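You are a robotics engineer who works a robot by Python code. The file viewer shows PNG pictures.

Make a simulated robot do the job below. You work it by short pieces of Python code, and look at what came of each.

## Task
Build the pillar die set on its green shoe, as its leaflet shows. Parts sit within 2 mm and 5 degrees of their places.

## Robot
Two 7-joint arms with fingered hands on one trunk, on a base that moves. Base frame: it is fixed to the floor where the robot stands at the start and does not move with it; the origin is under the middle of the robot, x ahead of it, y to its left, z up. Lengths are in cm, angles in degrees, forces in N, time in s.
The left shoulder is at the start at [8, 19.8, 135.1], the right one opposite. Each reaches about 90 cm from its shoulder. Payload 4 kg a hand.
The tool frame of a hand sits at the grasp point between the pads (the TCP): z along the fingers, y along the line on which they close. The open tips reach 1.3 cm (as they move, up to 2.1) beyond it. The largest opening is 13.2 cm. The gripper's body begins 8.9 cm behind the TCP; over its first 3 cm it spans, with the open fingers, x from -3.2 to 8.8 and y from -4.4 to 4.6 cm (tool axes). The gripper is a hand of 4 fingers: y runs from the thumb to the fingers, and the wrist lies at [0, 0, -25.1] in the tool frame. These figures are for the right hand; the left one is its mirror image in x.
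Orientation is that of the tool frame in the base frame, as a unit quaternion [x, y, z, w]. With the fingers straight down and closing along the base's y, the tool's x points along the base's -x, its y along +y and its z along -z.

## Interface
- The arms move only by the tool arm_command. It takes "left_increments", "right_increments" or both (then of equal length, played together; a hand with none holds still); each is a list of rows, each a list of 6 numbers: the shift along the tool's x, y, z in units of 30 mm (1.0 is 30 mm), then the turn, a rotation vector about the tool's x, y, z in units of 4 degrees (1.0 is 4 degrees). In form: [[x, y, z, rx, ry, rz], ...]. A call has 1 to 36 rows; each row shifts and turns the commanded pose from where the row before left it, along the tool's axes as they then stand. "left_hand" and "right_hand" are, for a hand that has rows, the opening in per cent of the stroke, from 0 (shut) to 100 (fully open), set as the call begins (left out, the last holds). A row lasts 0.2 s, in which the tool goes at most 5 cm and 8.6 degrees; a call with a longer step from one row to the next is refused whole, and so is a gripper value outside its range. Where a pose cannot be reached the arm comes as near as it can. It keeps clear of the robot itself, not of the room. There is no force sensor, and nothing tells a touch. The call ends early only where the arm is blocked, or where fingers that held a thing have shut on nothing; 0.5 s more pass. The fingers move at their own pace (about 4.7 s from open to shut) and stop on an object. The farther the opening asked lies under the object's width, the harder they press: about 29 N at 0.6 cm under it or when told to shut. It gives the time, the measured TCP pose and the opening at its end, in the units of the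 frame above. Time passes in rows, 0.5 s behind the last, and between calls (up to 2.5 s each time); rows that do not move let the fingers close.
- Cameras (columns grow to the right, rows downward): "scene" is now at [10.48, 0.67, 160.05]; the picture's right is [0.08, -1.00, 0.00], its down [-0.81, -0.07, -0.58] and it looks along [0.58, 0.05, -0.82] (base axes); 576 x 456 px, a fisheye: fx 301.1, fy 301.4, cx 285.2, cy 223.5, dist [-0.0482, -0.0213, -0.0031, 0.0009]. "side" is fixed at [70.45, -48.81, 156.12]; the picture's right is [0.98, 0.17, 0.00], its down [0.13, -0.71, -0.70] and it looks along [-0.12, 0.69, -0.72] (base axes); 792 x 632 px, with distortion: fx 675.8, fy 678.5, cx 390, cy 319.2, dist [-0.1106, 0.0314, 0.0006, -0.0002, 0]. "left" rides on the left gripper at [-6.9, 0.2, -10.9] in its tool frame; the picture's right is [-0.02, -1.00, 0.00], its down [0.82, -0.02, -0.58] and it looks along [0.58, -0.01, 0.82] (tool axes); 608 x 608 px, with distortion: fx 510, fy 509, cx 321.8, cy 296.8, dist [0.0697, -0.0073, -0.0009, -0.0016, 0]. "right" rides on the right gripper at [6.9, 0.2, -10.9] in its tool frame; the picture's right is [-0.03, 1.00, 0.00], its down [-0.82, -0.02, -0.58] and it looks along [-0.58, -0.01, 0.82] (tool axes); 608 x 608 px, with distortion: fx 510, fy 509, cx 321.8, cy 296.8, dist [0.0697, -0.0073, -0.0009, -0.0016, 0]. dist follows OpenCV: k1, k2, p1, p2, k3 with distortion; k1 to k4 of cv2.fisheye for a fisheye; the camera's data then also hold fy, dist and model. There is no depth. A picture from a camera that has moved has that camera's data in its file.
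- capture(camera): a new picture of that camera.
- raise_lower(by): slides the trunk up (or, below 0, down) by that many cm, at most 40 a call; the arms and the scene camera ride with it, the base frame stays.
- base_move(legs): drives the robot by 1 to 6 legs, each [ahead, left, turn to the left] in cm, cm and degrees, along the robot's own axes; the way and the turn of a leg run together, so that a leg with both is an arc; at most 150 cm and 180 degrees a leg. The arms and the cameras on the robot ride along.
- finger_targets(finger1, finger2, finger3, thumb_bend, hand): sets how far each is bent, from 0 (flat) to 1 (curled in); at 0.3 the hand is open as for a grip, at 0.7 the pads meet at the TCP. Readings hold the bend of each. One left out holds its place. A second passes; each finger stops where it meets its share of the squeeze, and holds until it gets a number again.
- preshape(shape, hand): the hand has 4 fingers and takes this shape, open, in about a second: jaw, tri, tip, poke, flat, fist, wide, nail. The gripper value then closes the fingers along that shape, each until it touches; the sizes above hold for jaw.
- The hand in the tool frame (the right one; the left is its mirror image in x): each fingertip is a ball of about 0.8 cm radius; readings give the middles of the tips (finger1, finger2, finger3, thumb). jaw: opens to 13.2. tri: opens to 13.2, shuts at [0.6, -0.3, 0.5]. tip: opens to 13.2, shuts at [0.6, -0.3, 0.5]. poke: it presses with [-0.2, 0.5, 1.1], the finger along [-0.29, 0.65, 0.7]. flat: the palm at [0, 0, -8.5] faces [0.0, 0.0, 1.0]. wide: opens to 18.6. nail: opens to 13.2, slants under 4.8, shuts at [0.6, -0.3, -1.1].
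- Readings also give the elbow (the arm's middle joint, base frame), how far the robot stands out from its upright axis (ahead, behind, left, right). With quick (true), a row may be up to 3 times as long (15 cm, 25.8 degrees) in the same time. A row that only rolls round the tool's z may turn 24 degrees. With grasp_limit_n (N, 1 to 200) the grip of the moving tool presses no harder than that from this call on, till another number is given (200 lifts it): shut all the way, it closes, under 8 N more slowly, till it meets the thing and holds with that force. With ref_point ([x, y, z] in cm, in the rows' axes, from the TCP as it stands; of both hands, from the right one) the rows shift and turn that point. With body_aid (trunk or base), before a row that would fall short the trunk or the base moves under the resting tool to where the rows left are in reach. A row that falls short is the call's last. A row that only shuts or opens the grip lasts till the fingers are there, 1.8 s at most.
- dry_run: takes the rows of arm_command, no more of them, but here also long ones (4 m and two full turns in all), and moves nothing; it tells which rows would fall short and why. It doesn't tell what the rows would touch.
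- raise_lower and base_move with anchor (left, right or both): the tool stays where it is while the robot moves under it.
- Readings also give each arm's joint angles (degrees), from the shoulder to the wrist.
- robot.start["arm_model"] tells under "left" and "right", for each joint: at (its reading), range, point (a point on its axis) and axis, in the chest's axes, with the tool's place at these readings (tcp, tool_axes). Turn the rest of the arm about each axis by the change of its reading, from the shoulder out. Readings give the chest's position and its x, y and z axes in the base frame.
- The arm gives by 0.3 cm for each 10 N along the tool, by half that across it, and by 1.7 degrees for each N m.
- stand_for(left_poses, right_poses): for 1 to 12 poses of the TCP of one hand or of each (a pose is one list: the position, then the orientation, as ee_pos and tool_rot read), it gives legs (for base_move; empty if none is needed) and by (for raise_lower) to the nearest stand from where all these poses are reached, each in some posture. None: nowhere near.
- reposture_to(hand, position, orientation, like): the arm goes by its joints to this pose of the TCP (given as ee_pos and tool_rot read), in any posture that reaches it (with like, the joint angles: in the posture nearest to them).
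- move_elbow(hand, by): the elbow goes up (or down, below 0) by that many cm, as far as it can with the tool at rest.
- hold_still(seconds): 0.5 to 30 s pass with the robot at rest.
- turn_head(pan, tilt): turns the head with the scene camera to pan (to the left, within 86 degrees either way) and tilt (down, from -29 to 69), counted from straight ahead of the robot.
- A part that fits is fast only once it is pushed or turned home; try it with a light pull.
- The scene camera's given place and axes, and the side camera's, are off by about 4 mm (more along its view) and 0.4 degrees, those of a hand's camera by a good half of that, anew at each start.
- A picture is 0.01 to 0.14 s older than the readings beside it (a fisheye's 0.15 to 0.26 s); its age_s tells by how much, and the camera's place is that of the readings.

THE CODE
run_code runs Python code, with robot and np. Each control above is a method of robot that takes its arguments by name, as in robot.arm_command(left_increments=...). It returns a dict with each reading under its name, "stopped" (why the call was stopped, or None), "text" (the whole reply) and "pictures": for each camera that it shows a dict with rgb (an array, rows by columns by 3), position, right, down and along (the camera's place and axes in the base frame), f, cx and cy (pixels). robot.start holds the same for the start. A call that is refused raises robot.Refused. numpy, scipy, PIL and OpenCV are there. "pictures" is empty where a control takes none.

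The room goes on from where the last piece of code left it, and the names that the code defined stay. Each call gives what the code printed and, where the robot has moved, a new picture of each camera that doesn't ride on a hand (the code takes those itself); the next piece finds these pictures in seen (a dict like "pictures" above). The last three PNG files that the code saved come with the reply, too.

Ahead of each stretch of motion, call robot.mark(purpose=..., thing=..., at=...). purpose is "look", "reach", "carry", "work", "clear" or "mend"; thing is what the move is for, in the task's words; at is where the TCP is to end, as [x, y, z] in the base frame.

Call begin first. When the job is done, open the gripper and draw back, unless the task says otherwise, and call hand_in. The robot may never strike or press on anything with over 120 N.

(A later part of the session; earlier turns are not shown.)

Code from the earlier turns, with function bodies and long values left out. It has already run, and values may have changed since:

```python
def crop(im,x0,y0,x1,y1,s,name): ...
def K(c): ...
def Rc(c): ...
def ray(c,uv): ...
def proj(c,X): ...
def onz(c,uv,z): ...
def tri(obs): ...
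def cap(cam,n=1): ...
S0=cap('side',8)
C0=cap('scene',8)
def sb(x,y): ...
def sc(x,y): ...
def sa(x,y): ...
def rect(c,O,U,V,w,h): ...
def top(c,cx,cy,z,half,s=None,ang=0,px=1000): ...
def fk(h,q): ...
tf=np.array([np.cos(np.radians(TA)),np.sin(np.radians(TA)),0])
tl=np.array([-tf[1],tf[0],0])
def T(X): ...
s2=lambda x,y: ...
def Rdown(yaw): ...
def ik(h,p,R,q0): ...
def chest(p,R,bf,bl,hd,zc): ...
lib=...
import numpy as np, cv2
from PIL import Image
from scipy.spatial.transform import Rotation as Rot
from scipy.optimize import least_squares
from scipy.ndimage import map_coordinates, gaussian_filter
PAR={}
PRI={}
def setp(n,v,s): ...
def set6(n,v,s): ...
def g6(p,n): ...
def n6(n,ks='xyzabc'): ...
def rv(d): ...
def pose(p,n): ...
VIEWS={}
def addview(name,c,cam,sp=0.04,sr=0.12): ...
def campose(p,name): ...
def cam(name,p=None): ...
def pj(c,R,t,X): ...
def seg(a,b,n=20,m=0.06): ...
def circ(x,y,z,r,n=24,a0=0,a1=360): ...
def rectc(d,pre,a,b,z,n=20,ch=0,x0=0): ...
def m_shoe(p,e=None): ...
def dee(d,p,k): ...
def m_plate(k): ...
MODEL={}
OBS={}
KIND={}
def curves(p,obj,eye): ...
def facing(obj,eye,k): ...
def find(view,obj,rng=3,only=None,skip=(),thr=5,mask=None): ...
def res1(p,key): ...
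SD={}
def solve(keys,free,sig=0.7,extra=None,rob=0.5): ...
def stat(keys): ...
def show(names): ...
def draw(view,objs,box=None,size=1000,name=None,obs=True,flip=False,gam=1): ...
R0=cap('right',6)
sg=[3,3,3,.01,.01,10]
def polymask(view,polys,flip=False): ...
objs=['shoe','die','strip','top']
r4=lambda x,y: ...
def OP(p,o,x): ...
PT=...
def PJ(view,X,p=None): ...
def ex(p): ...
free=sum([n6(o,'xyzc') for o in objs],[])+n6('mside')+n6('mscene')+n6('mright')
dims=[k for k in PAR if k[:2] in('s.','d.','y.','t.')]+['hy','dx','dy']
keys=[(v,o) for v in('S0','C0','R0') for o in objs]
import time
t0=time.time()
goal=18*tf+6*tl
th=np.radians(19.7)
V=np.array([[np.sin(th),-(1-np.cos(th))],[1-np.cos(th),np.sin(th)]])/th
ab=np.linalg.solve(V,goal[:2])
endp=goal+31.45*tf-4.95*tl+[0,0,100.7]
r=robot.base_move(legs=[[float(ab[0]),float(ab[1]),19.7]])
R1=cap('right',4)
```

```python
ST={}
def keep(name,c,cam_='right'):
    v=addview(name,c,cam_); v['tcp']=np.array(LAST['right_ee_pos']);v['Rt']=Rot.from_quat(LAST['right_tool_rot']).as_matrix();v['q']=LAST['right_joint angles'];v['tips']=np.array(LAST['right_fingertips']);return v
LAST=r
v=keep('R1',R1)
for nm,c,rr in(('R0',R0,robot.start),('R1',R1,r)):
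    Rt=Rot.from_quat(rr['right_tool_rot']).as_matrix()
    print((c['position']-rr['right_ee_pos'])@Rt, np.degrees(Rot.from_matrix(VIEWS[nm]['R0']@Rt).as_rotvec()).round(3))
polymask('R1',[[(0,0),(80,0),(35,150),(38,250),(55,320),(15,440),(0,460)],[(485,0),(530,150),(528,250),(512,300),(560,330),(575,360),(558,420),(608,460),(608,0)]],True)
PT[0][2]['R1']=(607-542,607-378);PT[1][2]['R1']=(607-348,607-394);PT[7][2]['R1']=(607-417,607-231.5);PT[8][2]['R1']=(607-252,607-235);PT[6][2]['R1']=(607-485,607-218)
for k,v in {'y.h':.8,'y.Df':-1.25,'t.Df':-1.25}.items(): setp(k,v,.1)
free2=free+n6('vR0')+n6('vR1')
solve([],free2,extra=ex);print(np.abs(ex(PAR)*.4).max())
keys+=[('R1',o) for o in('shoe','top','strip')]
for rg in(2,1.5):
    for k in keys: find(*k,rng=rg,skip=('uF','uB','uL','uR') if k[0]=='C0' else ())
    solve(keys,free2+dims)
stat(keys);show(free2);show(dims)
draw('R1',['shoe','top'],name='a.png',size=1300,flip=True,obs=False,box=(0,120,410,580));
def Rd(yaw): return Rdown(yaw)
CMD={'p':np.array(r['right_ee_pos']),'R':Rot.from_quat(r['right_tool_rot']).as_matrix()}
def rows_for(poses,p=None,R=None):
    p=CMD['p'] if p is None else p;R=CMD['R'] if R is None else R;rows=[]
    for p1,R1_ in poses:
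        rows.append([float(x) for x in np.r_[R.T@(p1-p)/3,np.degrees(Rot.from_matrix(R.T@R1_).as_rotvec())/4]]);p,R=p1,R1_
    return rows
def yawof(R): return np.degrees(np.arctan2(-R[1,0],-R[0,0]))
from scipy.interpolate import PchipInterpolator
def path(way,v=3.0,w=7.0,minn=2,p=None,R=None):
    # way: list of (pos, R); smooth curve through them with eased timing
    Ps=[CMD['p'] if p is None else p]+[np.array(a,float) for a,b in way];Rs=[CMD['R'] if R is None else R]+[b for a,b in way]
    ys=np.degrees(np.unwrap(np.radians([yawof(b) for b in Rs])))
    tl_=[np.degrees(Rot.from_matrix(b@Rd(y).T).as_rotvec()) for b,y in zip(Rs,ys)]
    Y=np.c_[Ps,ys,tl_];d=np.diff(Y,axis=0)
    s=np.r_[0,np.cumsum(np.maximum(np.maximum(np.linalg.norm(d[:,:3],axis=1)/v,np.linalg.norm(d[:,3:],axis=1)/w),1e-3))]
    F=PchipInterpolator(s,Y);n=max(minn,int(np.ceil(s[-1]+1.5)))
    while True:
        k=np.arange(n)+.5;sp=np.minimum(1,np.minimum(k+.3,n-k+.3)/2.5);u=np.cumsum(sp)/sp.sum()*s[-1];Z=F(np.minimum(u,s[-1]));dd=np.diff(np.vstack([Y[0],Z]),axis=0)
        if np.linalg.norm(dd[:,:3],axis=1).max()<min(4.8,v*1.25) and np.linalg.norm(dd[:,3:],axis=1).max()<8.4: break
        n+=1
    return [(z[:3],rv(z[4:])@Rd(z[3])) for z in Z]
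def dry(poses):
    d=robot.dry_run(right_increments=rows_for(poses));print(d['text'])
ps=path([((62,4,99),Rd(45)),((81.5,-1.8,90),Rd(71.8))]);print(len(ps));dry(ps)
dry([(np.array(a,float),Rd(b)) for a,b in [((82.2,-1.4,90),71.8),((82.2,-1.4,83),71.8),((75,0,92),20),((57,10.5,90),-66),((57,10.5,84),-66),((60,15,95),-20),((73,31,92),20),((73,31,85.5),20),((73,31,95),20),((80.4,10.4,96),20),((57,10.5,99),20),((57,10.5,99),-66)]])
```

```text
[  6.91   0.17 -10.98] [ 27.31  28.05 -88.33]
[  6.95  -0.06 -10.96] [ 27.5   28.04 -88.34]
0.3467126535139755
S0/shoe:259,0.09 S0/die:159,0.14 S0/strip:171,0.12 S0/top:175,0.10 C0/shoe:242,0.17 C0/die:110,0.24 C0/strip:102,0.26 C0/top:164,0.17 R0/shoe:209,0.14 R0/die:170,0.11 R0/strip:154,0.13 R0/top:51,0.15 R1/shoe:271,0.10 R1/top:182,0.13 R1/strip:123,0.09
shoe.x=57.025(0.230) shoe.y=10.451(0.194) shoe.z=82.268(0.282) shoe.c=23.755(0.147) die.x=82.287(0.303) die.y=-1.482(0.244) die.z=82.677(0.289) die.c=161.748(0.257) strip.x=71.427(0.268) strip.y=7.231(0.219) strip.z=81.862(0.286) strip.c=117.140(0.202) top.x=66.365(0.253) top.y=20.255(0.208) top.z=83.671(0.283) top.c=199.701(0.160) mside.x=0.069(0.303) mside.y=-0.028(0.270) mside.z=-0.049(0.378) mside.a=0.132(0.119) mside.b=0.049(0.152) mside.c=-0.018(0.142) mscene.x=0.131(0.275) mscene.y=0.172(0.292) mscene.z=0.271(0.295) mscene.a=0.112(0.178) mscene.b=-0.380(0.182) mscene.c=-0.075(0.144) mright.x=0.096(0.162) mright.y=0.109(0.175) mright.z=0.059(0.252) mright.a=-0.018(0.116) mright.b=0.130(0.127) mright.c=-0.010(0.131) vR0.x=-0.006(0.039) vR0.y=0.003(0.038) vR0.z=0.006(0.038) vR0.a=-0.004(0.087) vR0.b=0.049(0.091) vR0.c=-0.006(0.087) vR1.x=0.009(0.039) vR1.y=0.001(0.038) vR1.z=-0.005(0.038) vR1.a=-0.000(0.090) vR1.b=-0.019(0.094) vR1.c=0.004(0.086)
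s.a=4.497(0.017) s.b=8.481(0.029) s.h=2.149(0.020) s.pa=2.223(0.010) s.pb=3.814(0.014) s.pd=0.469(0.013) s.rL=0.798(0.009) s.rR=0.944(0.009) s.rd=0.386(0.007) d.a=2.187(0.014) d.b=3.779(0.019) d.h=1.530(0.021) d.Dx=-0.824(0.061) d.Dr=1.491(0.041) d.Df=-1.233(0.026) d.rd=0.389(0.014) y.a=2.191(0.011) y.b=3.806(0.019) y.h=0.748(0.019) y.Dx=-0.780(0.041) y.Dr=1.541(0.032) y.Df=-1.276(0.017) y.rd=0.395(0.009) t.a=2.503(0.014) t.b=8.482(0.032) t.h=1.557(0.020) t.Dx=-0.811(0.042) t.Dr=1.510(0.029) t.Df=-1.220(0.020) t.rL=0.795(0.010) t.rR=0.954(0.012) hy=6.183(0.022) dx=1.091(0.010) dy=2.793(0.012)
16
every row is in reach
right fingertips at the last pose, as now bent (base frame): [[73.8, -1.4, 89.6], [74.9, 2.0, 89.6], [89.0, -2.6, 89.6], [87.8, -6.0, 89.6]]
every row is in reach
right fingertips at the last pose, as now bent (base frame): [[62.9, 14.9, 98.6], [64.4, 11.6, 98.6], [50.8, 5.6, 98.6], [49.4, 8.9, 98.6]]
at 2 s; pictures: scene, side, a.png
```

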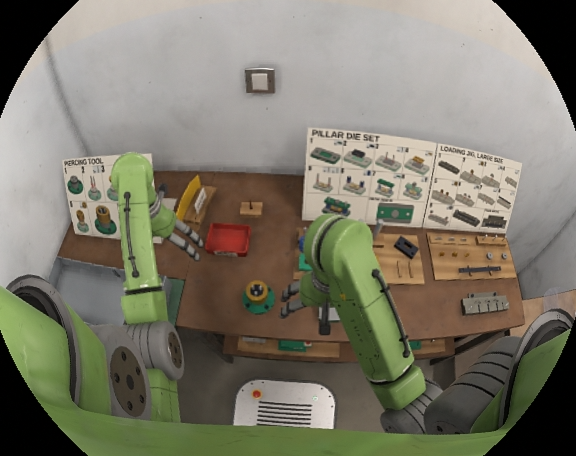

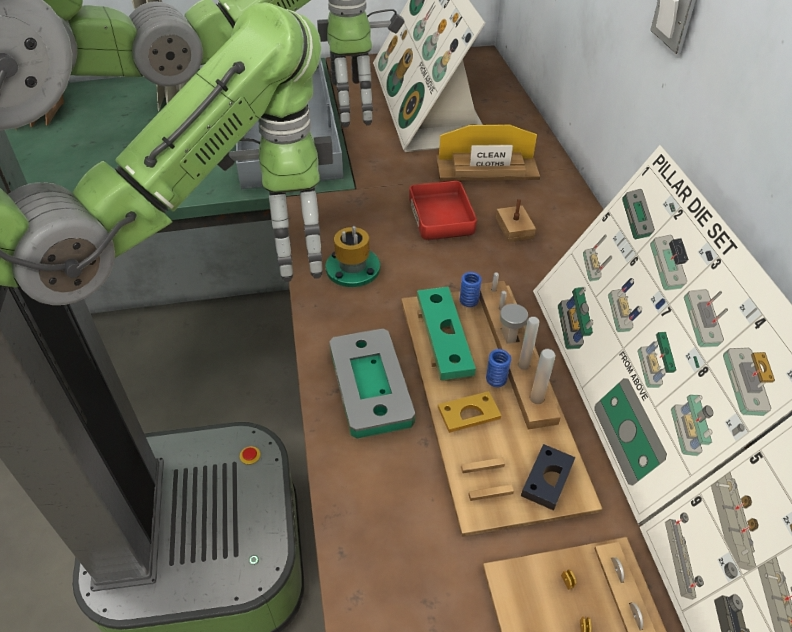

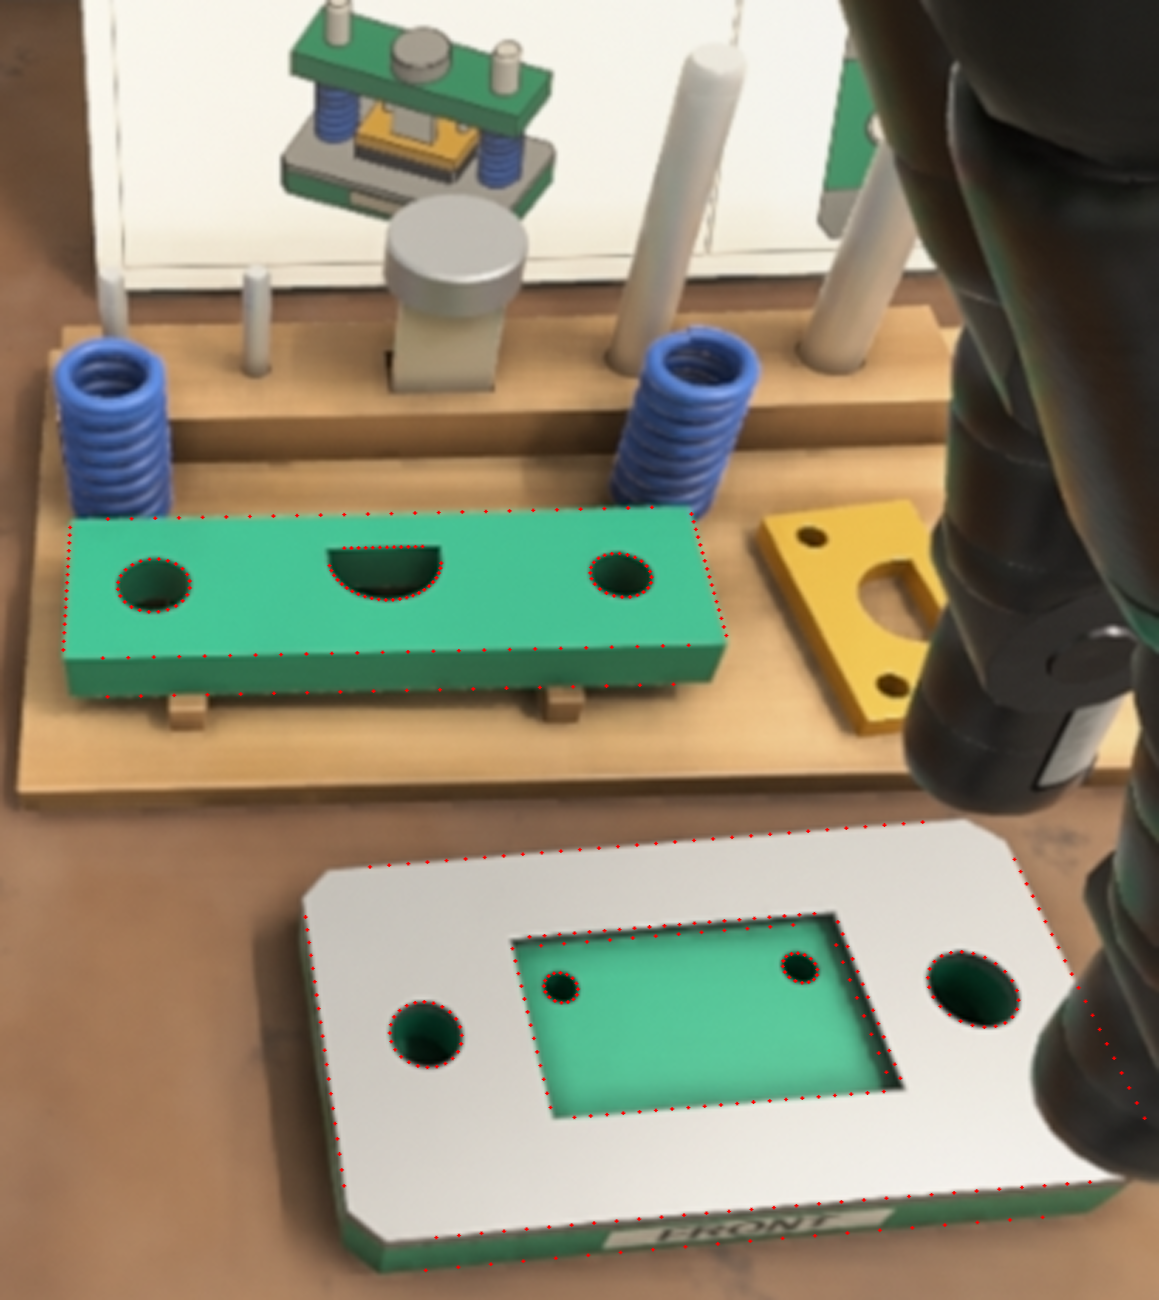

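```python
print('battens',onz(cam('S0'),[sb(778,852),sb(768,835),sb(815,960),sb(805,940)],81.9))
LOG=[]
def go(poses,gap=None,lim=None,quiet=False,**kw):
    global LAST
    rows=rows_for(poses)
    if gap is not None: kw['right_hand']=float(np.clip(gap/13.2*100,0,100))
    if lim is not None: kw['grasp_limit_n']=lim
    r=robot.arm_command(right_increments=rows,**kw);LAST=r
    CMD['p'],CMD['R']=np.array(poses[-1][0],float),poses[-1][1]
    Rm=Rot.from_quat(r['right_tool_rot']).as_matrix()
    print('t',r['time_s'],'stopped',r['stopped'],'cmd',CMD['p'],round(yawof(CMD['R']),2),'err',np.array(r['right_ee_pos'])-CMD['p'],np.degrees(Rot.from_matrix(Rm@CMD['R'].T).as_rotvec()),'gap',r['right_finger_gap'],'q',r['right_joint angles'],'chest',r['chest position'][2])
    return r
def snap(name,n=4):
    v=keep(name,cap('right',n));v['cmd']=dict(CMD)
    print(name,'mount',(v['position']-v['tcp'])@v['Rt'],np.degrees(Rot.from_matrix(v['R0']@v['Rt']).as_rotvec()),'vs cmd',(v['position']-CMD['p'])@CMD['R'],np.degrees(Rot.from_matrix(v['R0']@CMD['R']).as_rotvec()))
    return v
def mark(p,t,at): robot.mark(purpose=p,thing=t,at=[round(float(x),2) for x in at])
mark('reach','die block',(82.3,-1.5,83.4))
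ps=path([((62,4,99),Rd(45)),((82.2,-1.5,88.5),Rd(71.75))])
r=go(ps,gap=6.2);print(r['text'])
v=snap('R2');draw('R2',['die'],box=(0,0,608,608),name='a.png',flip=True,size=1216);
```

```text
battens [[76.67 -0.42 81.9 ]
 [76.31  0.16 81.9 ]
 [78.06 -4.14 81.9 ]
 [77.71 -3.48 81.9 ]]
t 6.9 stopped None cmd [82.2 -1.5 88.5] 71.75 err [-0.12 -0.17  0.1 ] [ 0.32 -0.05  0.02] gap 6.14 q [17.0, 20.0, 42.4, 33.3, 140.8, 117.6, -18.7] chest 134.78
time_s: 6.9
left_ee_pos: [44.9, 55.15, 100.75]
left_tool_rot: [-0.17, 0.985, 0.001, -0.001]
left_finger_gap: 13.2
left_shape: jaw
left_bend: [0.3, 0.3, 0.3, 0.3]
left_fingertips: [[-1.73, 7.39, 0.44], [1.76, 7.38, 0.53], [1.82, -7.42, 0.56], [-1.78, -7.44, 0.48]]
left_joint angles: [17.8, -33.5, 96.5, 52.0, 64.7, -153.5, 136.9]
left_elbow: [21.34, 37.62, 116.14]
right_ee_pos: [82.08, -1.67, 88.6]
right_tool_rot: [-0.586, 0.81, 0.002, 0.002]
right_finger_gap: 6.14
right_shape: jaw
right_bend: [0.51, 0.51, 0.51, 0.51]
right_fingertips: [[1.82, 3.89, 0.48], [-1.83, 3.93, 0.48], [-1.85, -3.97, 0.48], [1.79, -3.95, 0.53]]
right_joint angles: [17.0, 20.0, 42.4, 33.3, 140.8, 117.6, -18.7]
right_elbow: [51.02, -3.08, 114.64]
right joints allow a turn about the tool's z of: [190.0, -160.0]
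trunk travel left (down, up): [-76.0, 8.0]
robot x, y, heading: [14.32, 11.75, 19.4]
stands out: [66.2, 27.5, 39.3, 43.2]
chest position: [15.06, 11.75, 134.78]
chest axes: [[0.942, 0.3356, -0.0022], [-0.3356, 0.942, 0.0002], [0.0022, 0.0005, 1.0]]
head pan, tilt: [4.8, 54.6]
R2 mount [  6.84   0.06 -10.94] [ 27.42  28.05 -88.18] vs cmd [  7.1    0.11 -11.  ] [ 27.72  28.25 -88.12]
at 7 s; pictures: scene, side, a.png
```

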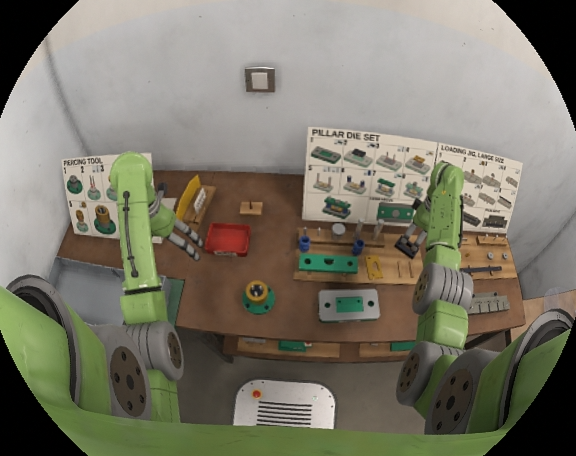

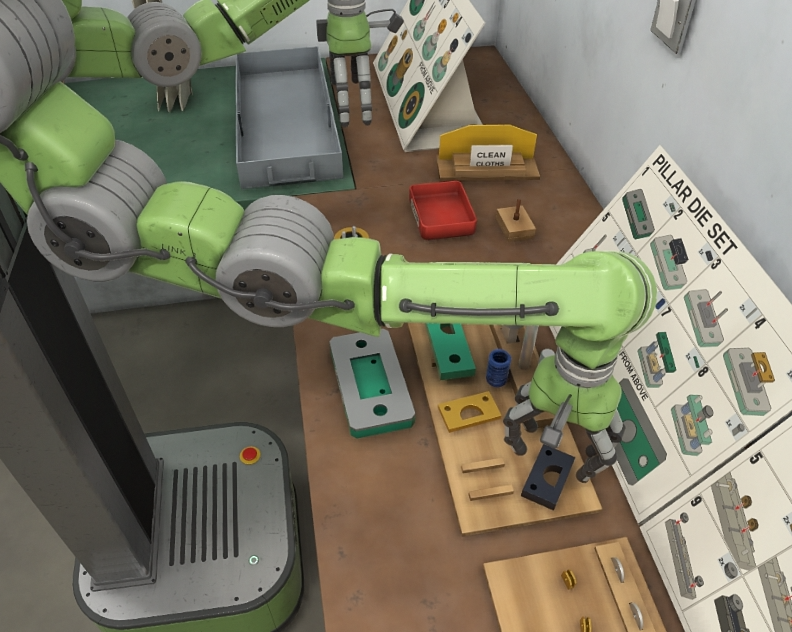

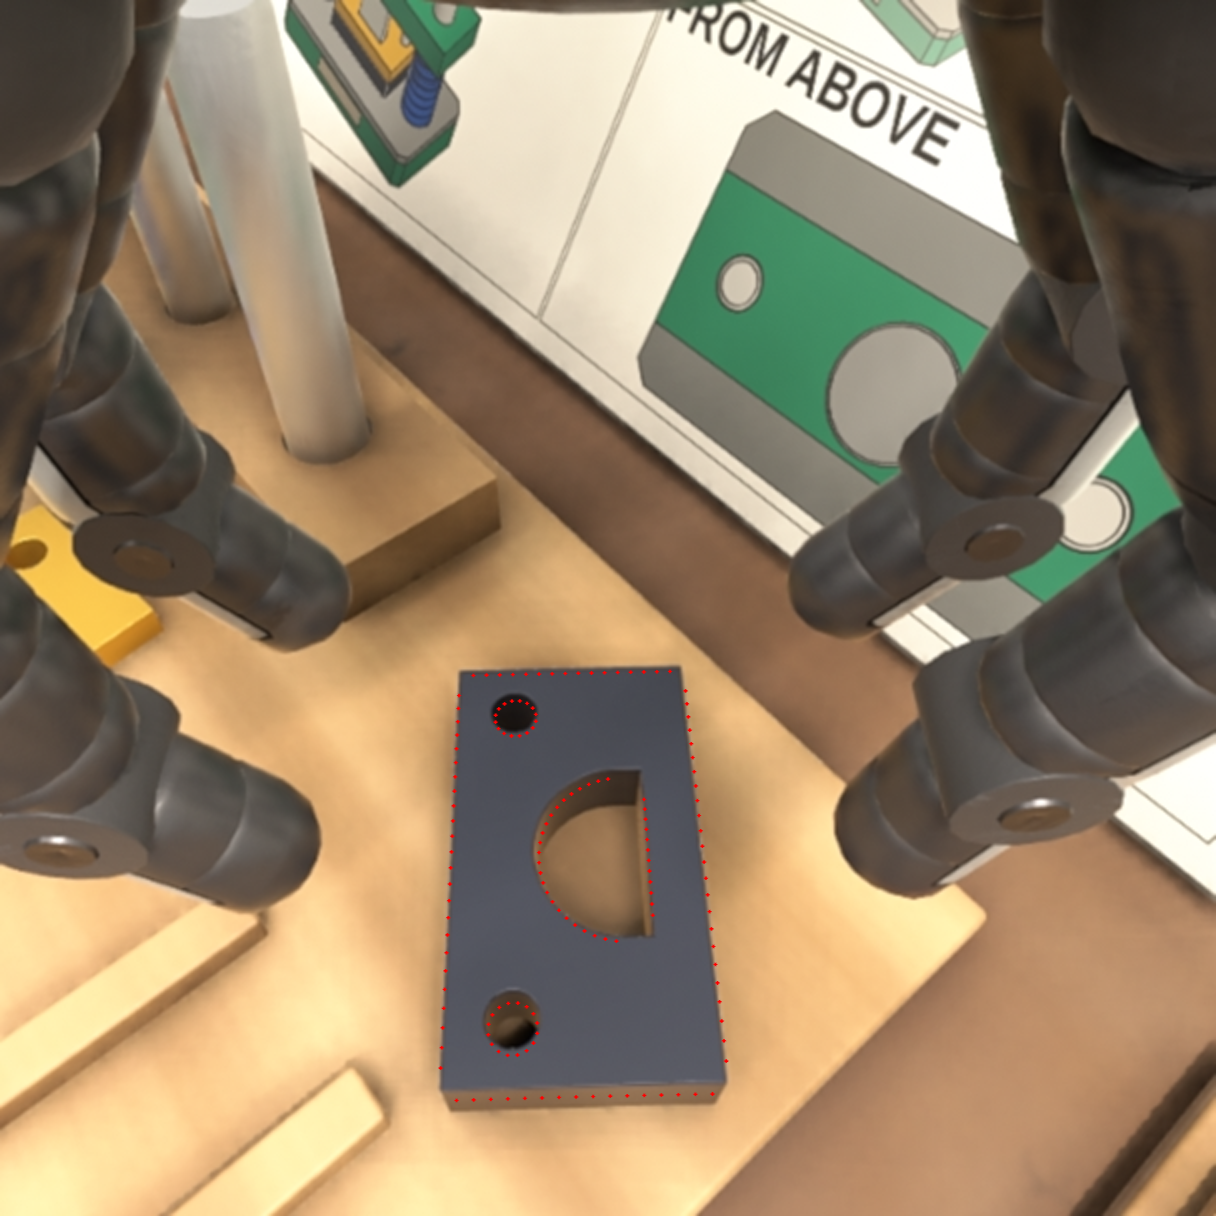

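```python
f2=lambda x,y:(607-(x/2-.25),607-(y/2-.25))
PT[3][2]['R2']=f2(511,1020);PT[4][2]['R2']=f2(514,714)
free2+=n6('vR2')
solve([],free2,extra=ex);print(np.abs(ex(PAR)*.4).max())
keys+=[('R2','die')]
def refit(keys,free,rgs=(2,1.5),**kw):
    for rg in rgs:
        for k in keys: find(*k,rng=rg*(1.5 if VIEWS[k[0]].get('near') else 1),skip=SKIP.get(k,('uF','uB','uL','uR') if k[0][0]=='C' else ()),only=ONLY.get(k))
        solve(keys,free,**kw)
    stat(keys)
SKIP={};ONLY={}
VIEWS['R2']['near']=True
refit(keys,free2+dims)
show(free2);show(dims)
draw('R2',['die'],name='a.png',flip=True,size=1200)
def sph(c,r,e,n=48):
    d=c-e;L=np.linalg.norm(d);d=d/L;a=np.cross(d,[0,1,0]);a/=np.linalg.norm(a);b=np.cross(a,d);t=np.arange(n)*2*np.pi/n
    return c-d*r*r/L+r*np.sqrt(1-r*r/L/L)*(np.outer(np.cos(t),b)+np.outer(np.sin(t),a))
MT=np.array([6.9,.17,-10.93]);MR=rv([27.41,28.05,-88.28])
def tool(view,p=None):
    p=p or PAR;c=VIEWS[view];m=g6(p,'v'+view);R=rv(m[3:])@c['R0'];t=c['position']+m[:3]@c['R0']
    Rt=R.T@MR;return Rt,t-Rt@MT
def tipsmodel(view):
    def f(p,e):
        Rt,t=tool(view,p);et=(e-t)@Rt
        return {'f%d'%i:sph(c,p['tipr'],et)@Rt.T+t for i,c in enumerate(VIEWS[view]['tips'])}
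    return f
setp('tipr',.8,.1);set6('tips',[0]*6,[1]*6);MODEL['tips']=tipsmodel('R2')
draw('R2',['tips'],name='b.png',flip=True,size=1300,gam=.6);
```

```text
0.37235769977843347
S0/shoe:259,0.10 S0/die:158,0.13 S0/strip:171,0.11 S0/top:175,0.10 C0/shoe:242,0.17 C0/die:109,0.23 C0/strip:102,0.27 C0/top:164,0.18 R0/shoe:209,0.15 R0/die:169,0.16 R0/strip:154,0.14 R0/top:51,0.15 R1/shoe:271,0.10 R1/top:182,0.12 R1/strip:123,0.08 R2/die:146,0.15
shoe.x=56.965(0.083) shoe.y=10.546(0.088) shoe.z=82.297(0.240) shoe.c=23.800(0.113) die.x=82.225(0.100) die.y=-1.357(0.117) die.z=82.700(0.245) die.c=161.851(0.162) strip.x=71.361(0.085) strip.y=7.340(0.096) strip.z=81.889(0.243) strip.c=117.201(0.179) top.x=66.291(0.076) top.y=20.354(0.079) top.z=83.699(0.243) top.c=199.735(0.137) mside.x=0.050(0.239) mside.y=-0.090(0.235) mside.z=0.065(0.301) mside.a=0.115(0.115) mside.b=0.068(0.142) mside.c=0.022(0.113) mscene.x=0.090(0.268) mscene.y=0.200(0.287) mscene.z=0.264(0.293) mscene.a=0.109(0.170) mscene.b=-0.339(0.163) mscene.c=-0.034(0.129) mright.x=0.168(0.098) mright.y=0.096(0.160) mright.z=0.027(0.209) mright.a=-0.018(0.104) mright.b=0.097(0.105) mright.c=0.016(0.115) vR0.x=-0.008(0.038) vR0.y=0.004(0.037) vR0.z=0.008(0.037) vR0.a=-0.014(0.083) vR0.b=0.046(0.089) vR0.c=0.007(0.083) vR1.x=0.015(0.038) vR1.y=0.001(0.036) vR1.z=-0.004(0.035) vR1.a=-0.003(0.085) vR1.b=-0.036(0.090) vR1.c=0.010(0.083) vR2.x=-0.001(0.040) vR2.y=-0.002(0.039) vR2.z=-0.004(0.037) vR2.a=0.012(0.111) vR2.b=0.013(0.114) vR2.c=-0.013(0.111)
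s.a=4.494(0.012) s.b=8.475(0.019) s.h=2.148(0.020) s.pa=2.222(0.008) s.pb=3.811(0.010) s.pd=0.472(0.012) s.rL=0.798(0.009) s.rR=0.944(0.008) s.rd=0.386(0.007) d.a=2.178(0.008) d.b=3.780(0.012) d.h=1.533(0.020) d.Dx=-0.790(0.022) d.Dr=1.514(0.016) d.Df=-1.225(0.009) d.rd=0.424(0.006) y.a=2.191(0.009) y.b=3.803(0.015) y.h=0.748(0.019) y.Dx=-0.778(0.041) y.Dr=1.540(0.032) y.Df=-1.273(0.017) y.rd=0.395(0.009) t.a=2.502(0.011) t.b=8.477(0.021) t.h=1.557(0.020) t.Dx=-0.811(0.042) t.Dr=1.509(0.029) t.Df=-1.220(0.020) t.rL=0.794(0.010) t.rR=0.954(0.012) hy=6.179(0.015) dx=1.096(0.007) dy=2.788(0.009)
at 7 s; pictures: a.png, b.png
```

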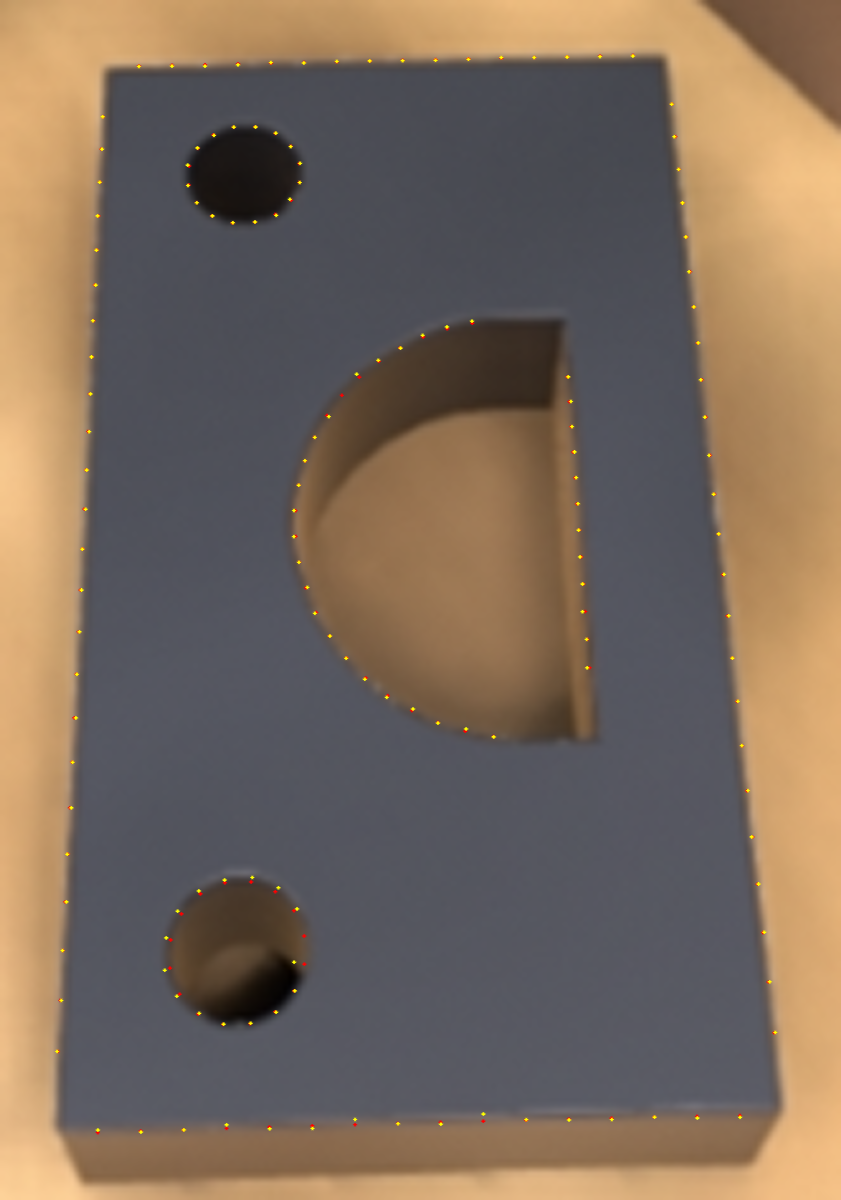

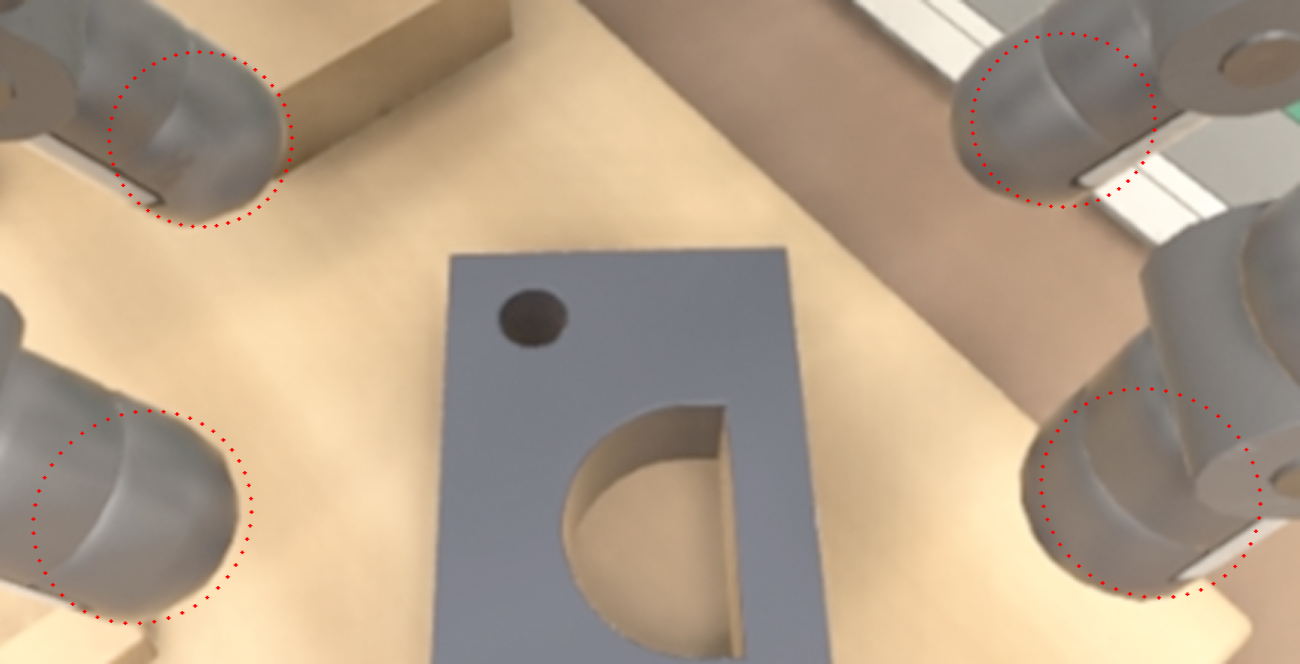

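```python
MT=np.array([6.9,.16,-10.93])
def sph2(c,r,e,sgn,n=20,span=75):
    d=c-e;L=np.linalg.norm(d);d=d/L;a=np.cross(d,[0,1,0]);a/=np.linalg.norm(a);b=np.cross(a,d);t=np.radians(np.linspace(-span,span,n))
    return c-d*r*r/L+r*np.sqrt(1-r*r/L/L)*(np.outer(np.cos(t),b*sgn)+np.outer(np.sin(t),a))
def tipsmodel(view,sym=True):
    tp=VIEWS[view]['tips'].copy()
    if sym: tp=np.sign(tp)*np.abs(tp).mean(0)
    def f(p,e):
        Rt,t=tool(view,p);et=(e-t)@Rt
        return {'f%d'%i:sph2(c,p['tipr'],et,-np.sign(c[1]))@Rt.T+t for i,c in enumerate(tp)}
    return f
MODEL['tips']=tipsmodel('R2')
find('R2','tips',rng=10);keys+=[('R2','tips')];dims+=['tipr']
solve(keys,free2+dims,rob=5)
refit(keys,free2+dims)
show(free2);show(dims)
draw('R2',['tips'],name='b.png',flip=True,size=1300,gam=.6);
print(tool('R2'))
L1=cap('left');print(L1['position'],L1['right'],seen['scene']['position'],C0['position'])
```

```text
S0/shoe:259,0.09 S0/die:158,0.13 S0/strip:171,0.12 S0/top:175,0.10 C0/shoe:242,0.17 C0/die:109,0.22 C0/strip:102,0.27 C0/top:164,0.18 R0/shoe:209,0.15 R0/die:169,0.16 R0/strip:154,0.15 R0/top:51,0.16 R1/shoe:271,0.10 R1/top:182,0.13 R1/strip:123,0.09 R2/die:146,0.15 R2/tips:77,0.41
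shoe.x=56.999(0.040) shoe.y=10.464(0.039) shoe.z=82.237(0.054) shoe.c=23.815(0.085) die.x=82.311(0.055) die.y=-1.449(0.047) die.z=82.637(0.060) die.c=161.842(0.132) strip.x=71.422(0.048) strip.y=7.259(0.044) strip.z=81.825(0.057) strip.c=117.220(0.158) top.x=66.341(0.048) top.y=20.291(0.048) top.z=83.640(0.056) top.c=199.740(0.115) mside.x=0.077(0.223) mside.y=-0.044(0.195) mside.z=-0.125(0.122) mside.a=0.140(0.110) mside.b=0.070(0.137) mside.c=0.033(0.089) mscene.x=0.153(0.261) mscene.y=0.212(0.274) mscene.z=0.192(0.172) mscene.a=0.101(0.164) mscene.b=-0.355(0.158) mscene.c=-0.017(0.112) mright.x=0.053(0.024) mright.y=0.068(0.024) mright.z=0.021(0.027) mright.a=-0.064(0.099) mright.b=0.110(0.093) mright.c=-0.000(0.054) vR0.x=-0.008(0.037) vR0.y=0.014(0.035) vR0.z=0.014(0.036) vR0.a=0.031(0.080) vR0.b=0.025(0.078) vR0.c=0.035(0.070) vR1.x=0.032(0.034) vR1.y=0.005(0.034) vR1.z=-0.005(0.034) vR1.a=0.047(0.081) vR1.b=-0.091(0.081) vR1.c=0.031(0.070) vR2.x=0.003(0.039) vR2.y=-0.019(0.037) vR2.z=-0.011(0.037) vR2.a=-0.034(0.105) vR2.b=0.001(0.113) vR2.c=-0.011(0.110)
s.a=4.501(0.008) s.b=8.487(0.013) s.h=2.152(0.020) s.pa=2.226(0.007) s.pb=3.817(0.008) s.pd=0.473(0.012) s.rL=0.799(0.009) s.rR=0.945(0.008) s.rd=0.387(0.007) d.a=2.183(0.007) d.b=3.785(0.010) d.h=1.537(0.020) d.Dx=-0.788(0.022) d.Dr=1.514(0.016) d.Df=-1.228(0.009) d.rd=0.424(0.006) y.a=2.194(0.008) y.b=3.810(0.013) y.h=0.749(0.019) y.Dx=-0.779(0.041) y.Dr=1.543(0.032) y.Df=-1.275(0.017) y.rd=0.395(0.009) t.a=2.507(0.010) t.b=8.491(0.014) t.h=1.559(0.020) t.Dx=-0.812(0.042) t.Dr=1.512(0.029) t.Df=-1.222(0.020) t.rL=0.796(0.010) t.rR=0.956(0.012) hy=6.188(0.010) dx=1.098(0.007) dy=2.793(0.007) tipr=0.835(0.005)
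(array([[-0.31, -0.95,  0.  ],
       [-0.95,  0.31,  0.01],
       [-0.01,  0.  , -1.  ]]), array([82.17, -1.67, 88.6 ]))
[ 51.38  57.62 111.63] [ 0.36 -0.93 -0.  ] [ 24.64  15.76 159.75] [ 10.48   0.67 160.05]
at 7 s; pictures: b.png
```

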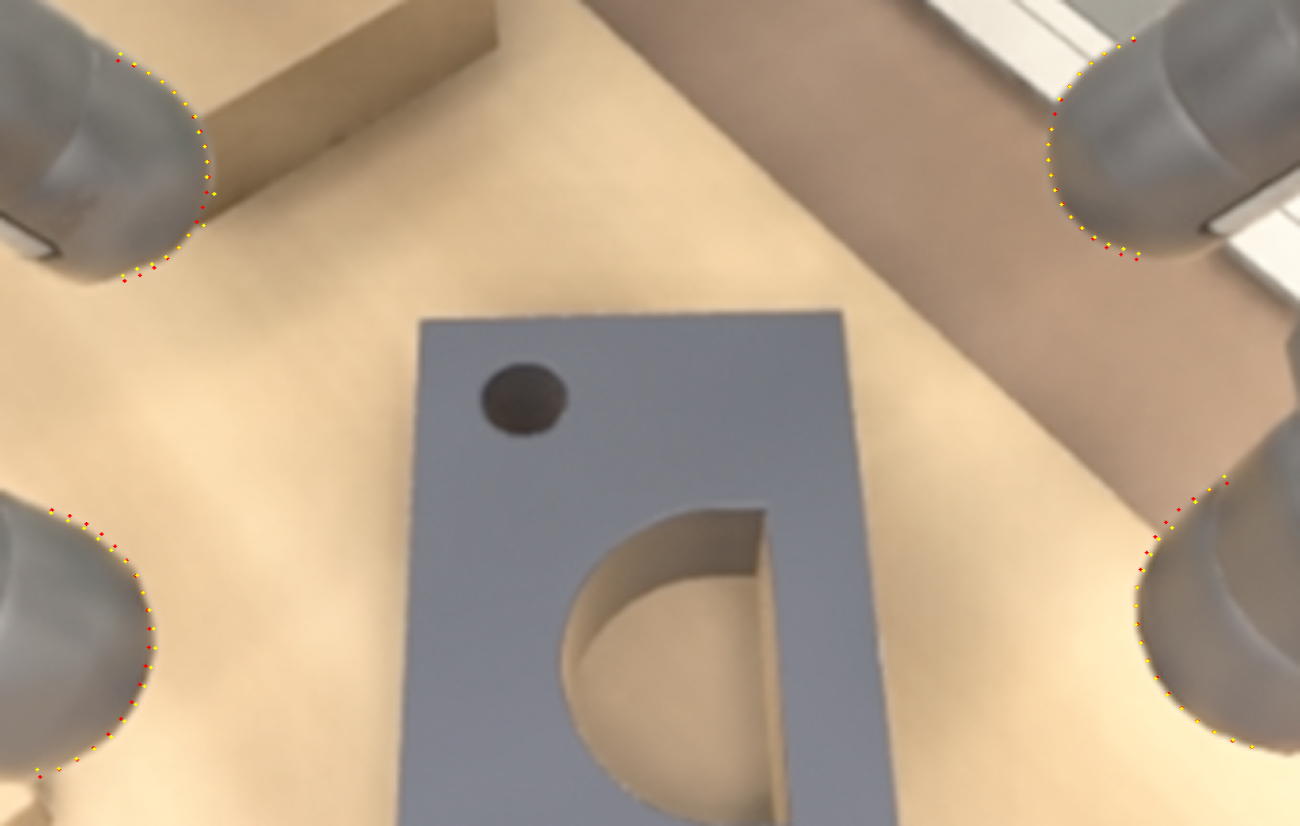

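```python
def sync(view):
    CMD['R'],CMD['p']=tool(view)
def hold(n=1): return [(CMD['p'].copy(),CMD['R'].copy())]*n
sync('R2')
g=np.array([PAR['die.x'],PAR['die.y'],PAR['die.z']+0.08]);mark('reach','die block',g)
go(path([(g,Rd(PAR['die.c']-90))],v=1.8))
v=snap('R3');print(tool('R3')[1]-g);v['near']=True
draw('R3',['die'],box=(0,0,608,608),name='a.png',flip=True,size=1000);
```

```text
t 8.1 stopped None cmd [82.31 -1.45 82.72] 71.84 err [ 0.09 -0.15  0.09] [-0.13  0.19  0.02] gap 6.14 q [16.7, 25.1, 30.8, 31.4, 146.4, 105.8, -12.3] chest 134.78
R3 mount [  6.87   0.18 -10.84] [ 27.28  28.08 -88.35] vs cmd [  6.95   0.02 -10.95] [ 27.24  27.83 -88.41]
[ 0.09 -0.14 -0.01]
at 8 s; pictures: scene, side, a.png
```

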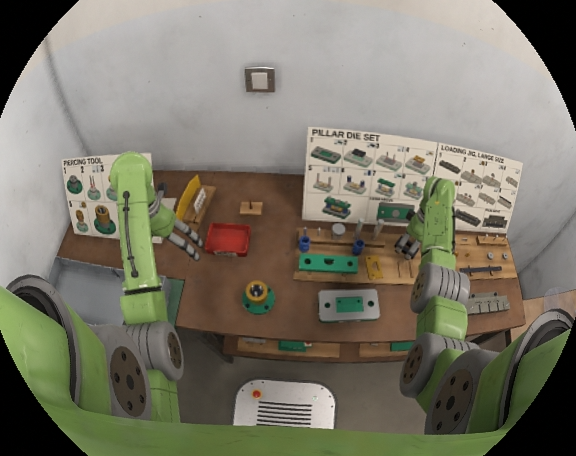

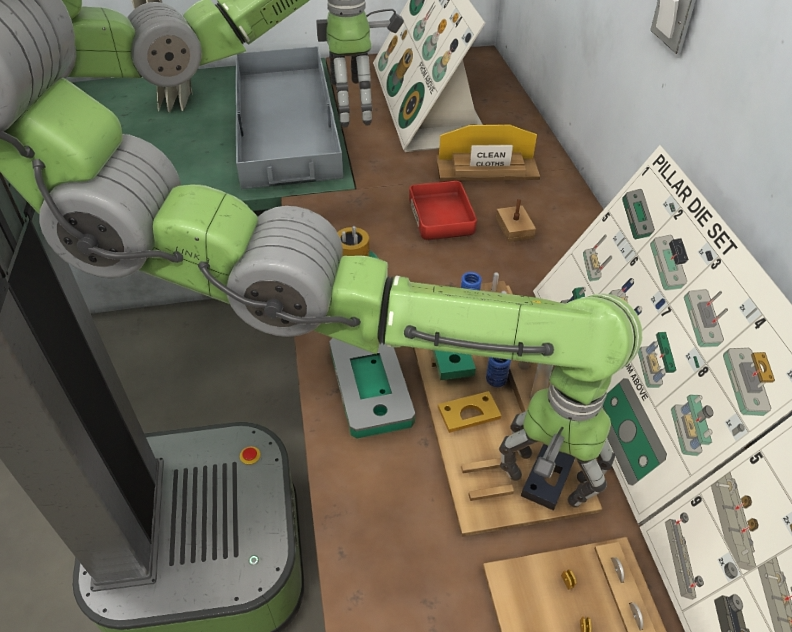

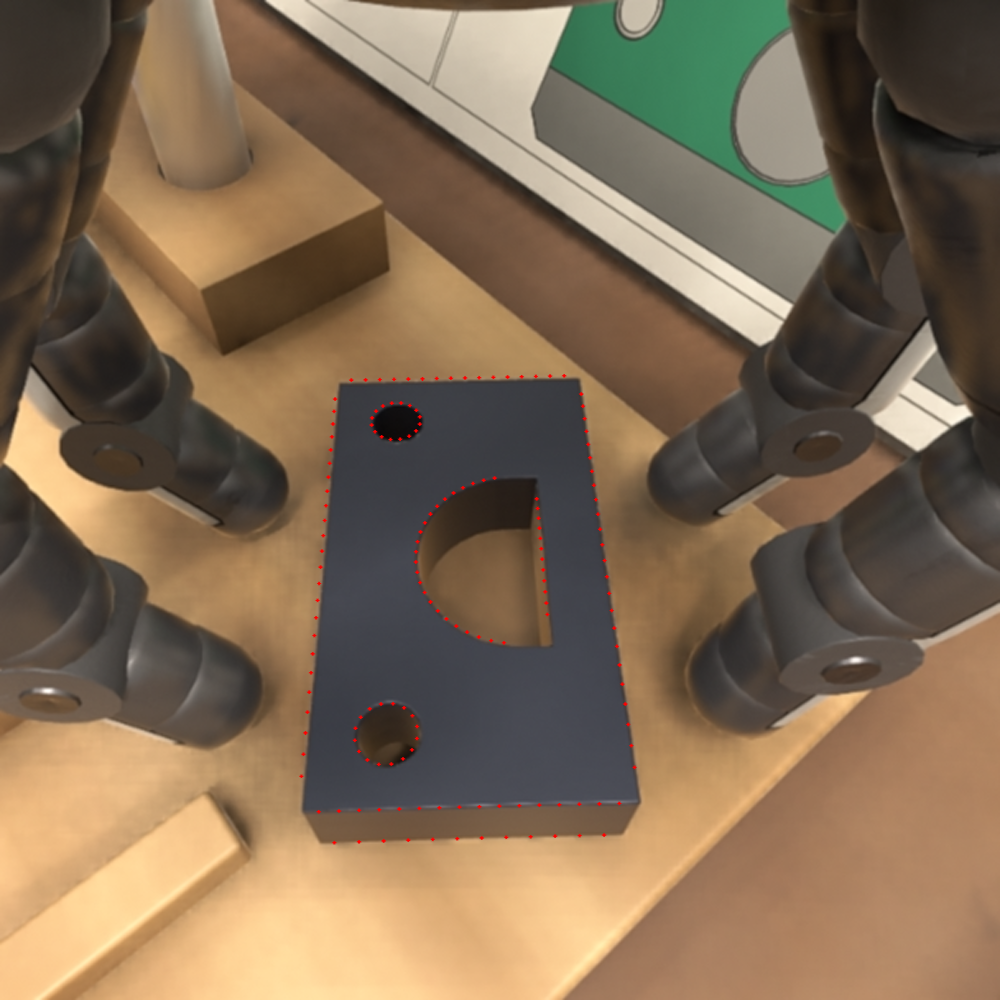

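```python
keys+=[('R3','die')];free2+=n6('vR3')
refit([('R3','die')],n6('vR3'),rgs=(3,2));show(n6('vR3'))
r=go(hold(1),gap=0,lim=16);print(r['right_fingertips'],r['right_bend'])
v=snap('R4');v['near']=True
def newobj(n,like,model=None,sg=[1,1,1,5,5,5]):
    set6(n,g6(PAR,like) if isinstance(like,str) else like,sg);MODEL[n]=MODEL[model or like]
    if (model or like) in KIND: KIND[n]=KIND[model or like]
newobj('die4','die');refit([('R4','die4')],n6('die4'),rgs=(5,3,2));show(n6('die4'))
def inhand(view,obj):
    Rt,t=tool(view);R,p=pose(PAR,obj);return Rt.T@R,Rt.T@(p-t)
print(inhand('R4','die4'),tool('R4')[1])
draw('R4',['die4'],box=(0,0,608,608),name='a.png',flip=True,size=1000);
```

```text
R3/die:155,0.19
vR3.x=0.020(0.021) vR3.y=0.014(0.019) vR3.z=-0.064(0.009) vR3.a=0.072(0.078) vR3.b=-0.039(0.086) vR3.c=-0.035(0.070)
t 10.3 stopped None cmd [82.31 -1.45 82.72] 71.84 err [ 0.05 -0.08  0.11] [-0.23  0.12  0.02] gap 3.85 q [16.6, 24.4, 31.3, 31.9, 146.2, 106.0, -12.3] chest 134.78
[[1.84, 2.76, 0.54], [-1.81, 2.77, 0.52], [-1.78, -2.61, 0.49], [1.73, -2.64, 0.53]] [0.58, 0.58, 0.59, 0.59]
R4 mount [  6.99   0.24 -10.91] [ 27.41  28.05 -88.41] vs cmd [  7.     0.16 -11.05] [ 27.24  27.82 -88.45]
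R4/die4:137,0.24
die4.x=82.242(0.003) die4.y=-1.457(0.005) die4.z=82.682(0.012) die4.a=-0.267(0.175) die4.b=0.090(0.288) die4.c=161.517(0.079)
(array([[-0.,  1., -0.],
       [ 1.,  0.,  0.],
       [ 0., -0., -1.]]), array([-0.12,  0.06,  0.13])) [82.26 -1.59 82.81]
at 10 s; pictures: scene, side, a.png
```

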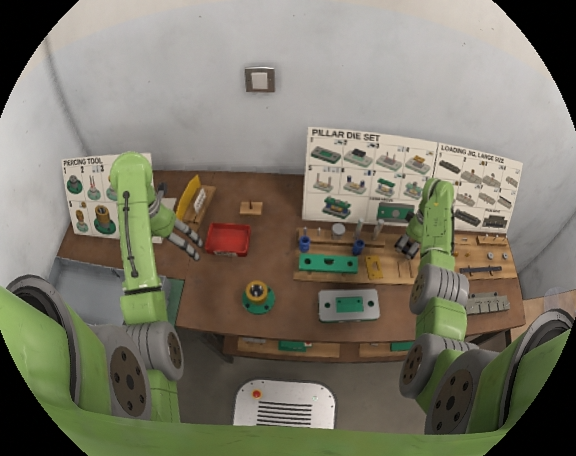

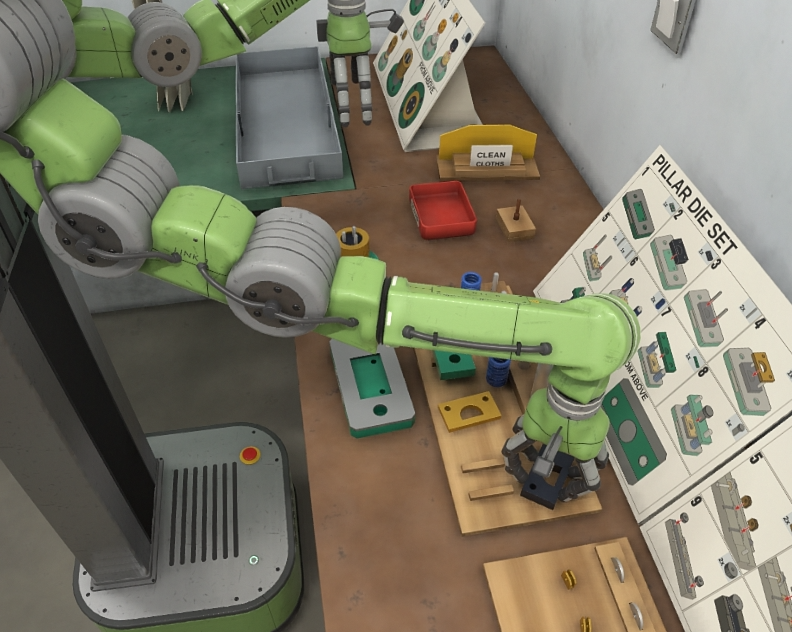

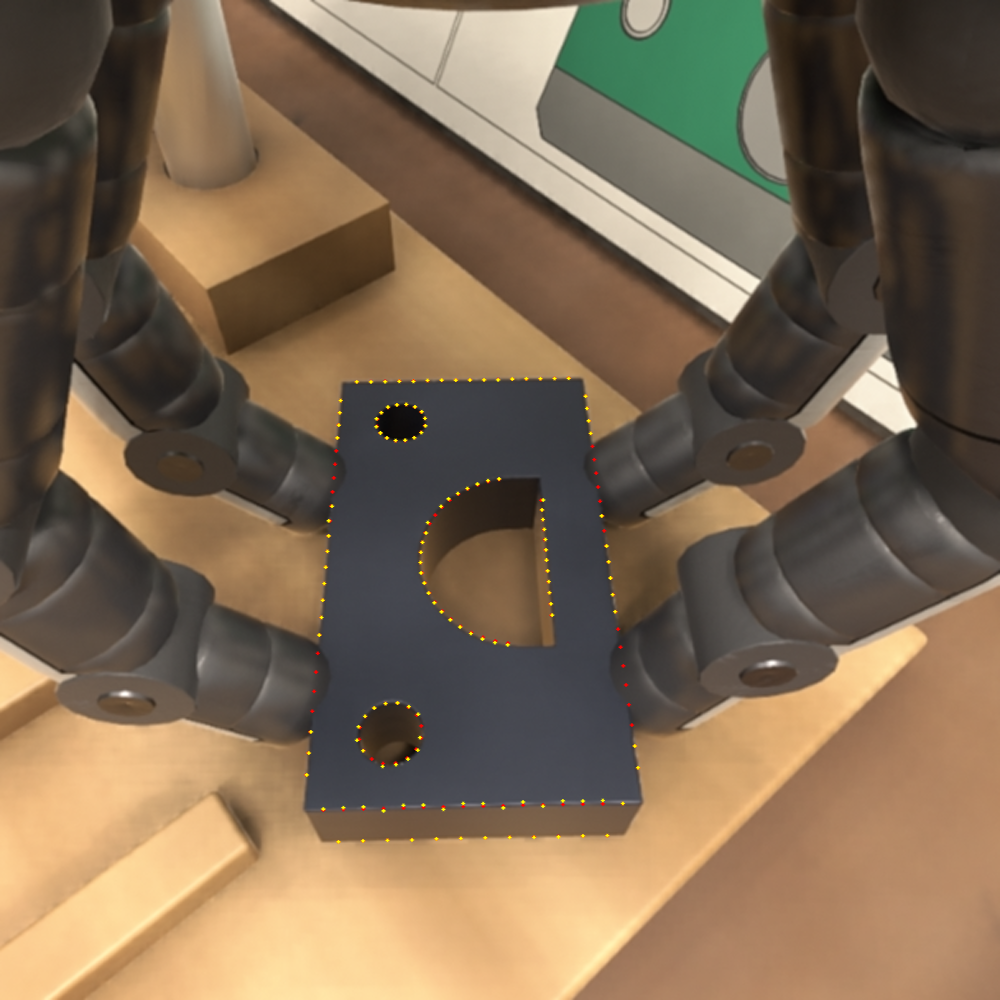

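```python
def addnoise(name,sp=.07,sr=.08):
    for k in 'xyz': PRI['v%s.%s'%(name,k)]=(0,sp)
    for k in 'abc': PRI['v%s.%s'%(name,k)]=(0,sr)
for n in('R0','R1','R2','R3','R4'): addnoise(n)
addview.__defaults__=(.07,.08)
sync('R3')
SH=lambda x: OP(PAR,'shoe',x)[0]
g=SH((0,0,0.9+1.6+.13));yw=PAR['shoe.c']-90
mark('carry','die block',SH((0,0,1.25)))
p0=CMD['p']
ps=path([(p0+[0,0,2.5],Rd(71.8)),(p0+[-3,-.5,5],Rd(60)),((67,1.5,88),Rd(-15)),(g+[0.5,-.5,1.6],Rd(yw+3)),(g,Rd(yw))],v=2.6,w=7.5);print(len(ps));dry(ps)
r=go(ps)
v=snap('R5');v['near']=True
def carried(new,view,old,oldview):
    Ri,pi=inhand(oldview,old);Rt,t=tool(view);R=Rt@Ri;p=Rt@pi+t
    yaw=np.degrees(np.arctan2(R[1,0],R[0,0]));tl_=np.degrees(Rot.from_matrix(R@rv([0,0,-yaw])).as_rotvec())
    newobj(new,[*p,tl_[0],tl_[1],yaw],old)
carried('die5','R5','die4','R4')
draw('R5',['die5','shoe'],box=(0,0,608,608),name='a.png',flip=True,size=1216);
```

```text
22
every row is in reach
right fingertips at the last pose, as now bent (base frame): [[58.7, 13.3, 84.2], [60.1, 10.0, 84.2], [55.2, 7.9, 84.2], [53.7, 11.2, 84.2]]
t 15.8 stopped None cmd [57.   10.46 84.87] -66.18 err [-0.06  0.03 -0.29] [ 0.25 -0.03  0.27] gap 3.85 q [-8.1, -22.6, 36.5, 93.6, 128.5, 136.9, 132.1] chest 135.0
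R5 mount [  7.     0.08 -10.97] [ 27.35  28.16 -88.32] vs cmd [  7.    -0.02 -10.71] [ 27.32  27.81 -88.14]
at 16 s; pictures: scene, side, a.png
```

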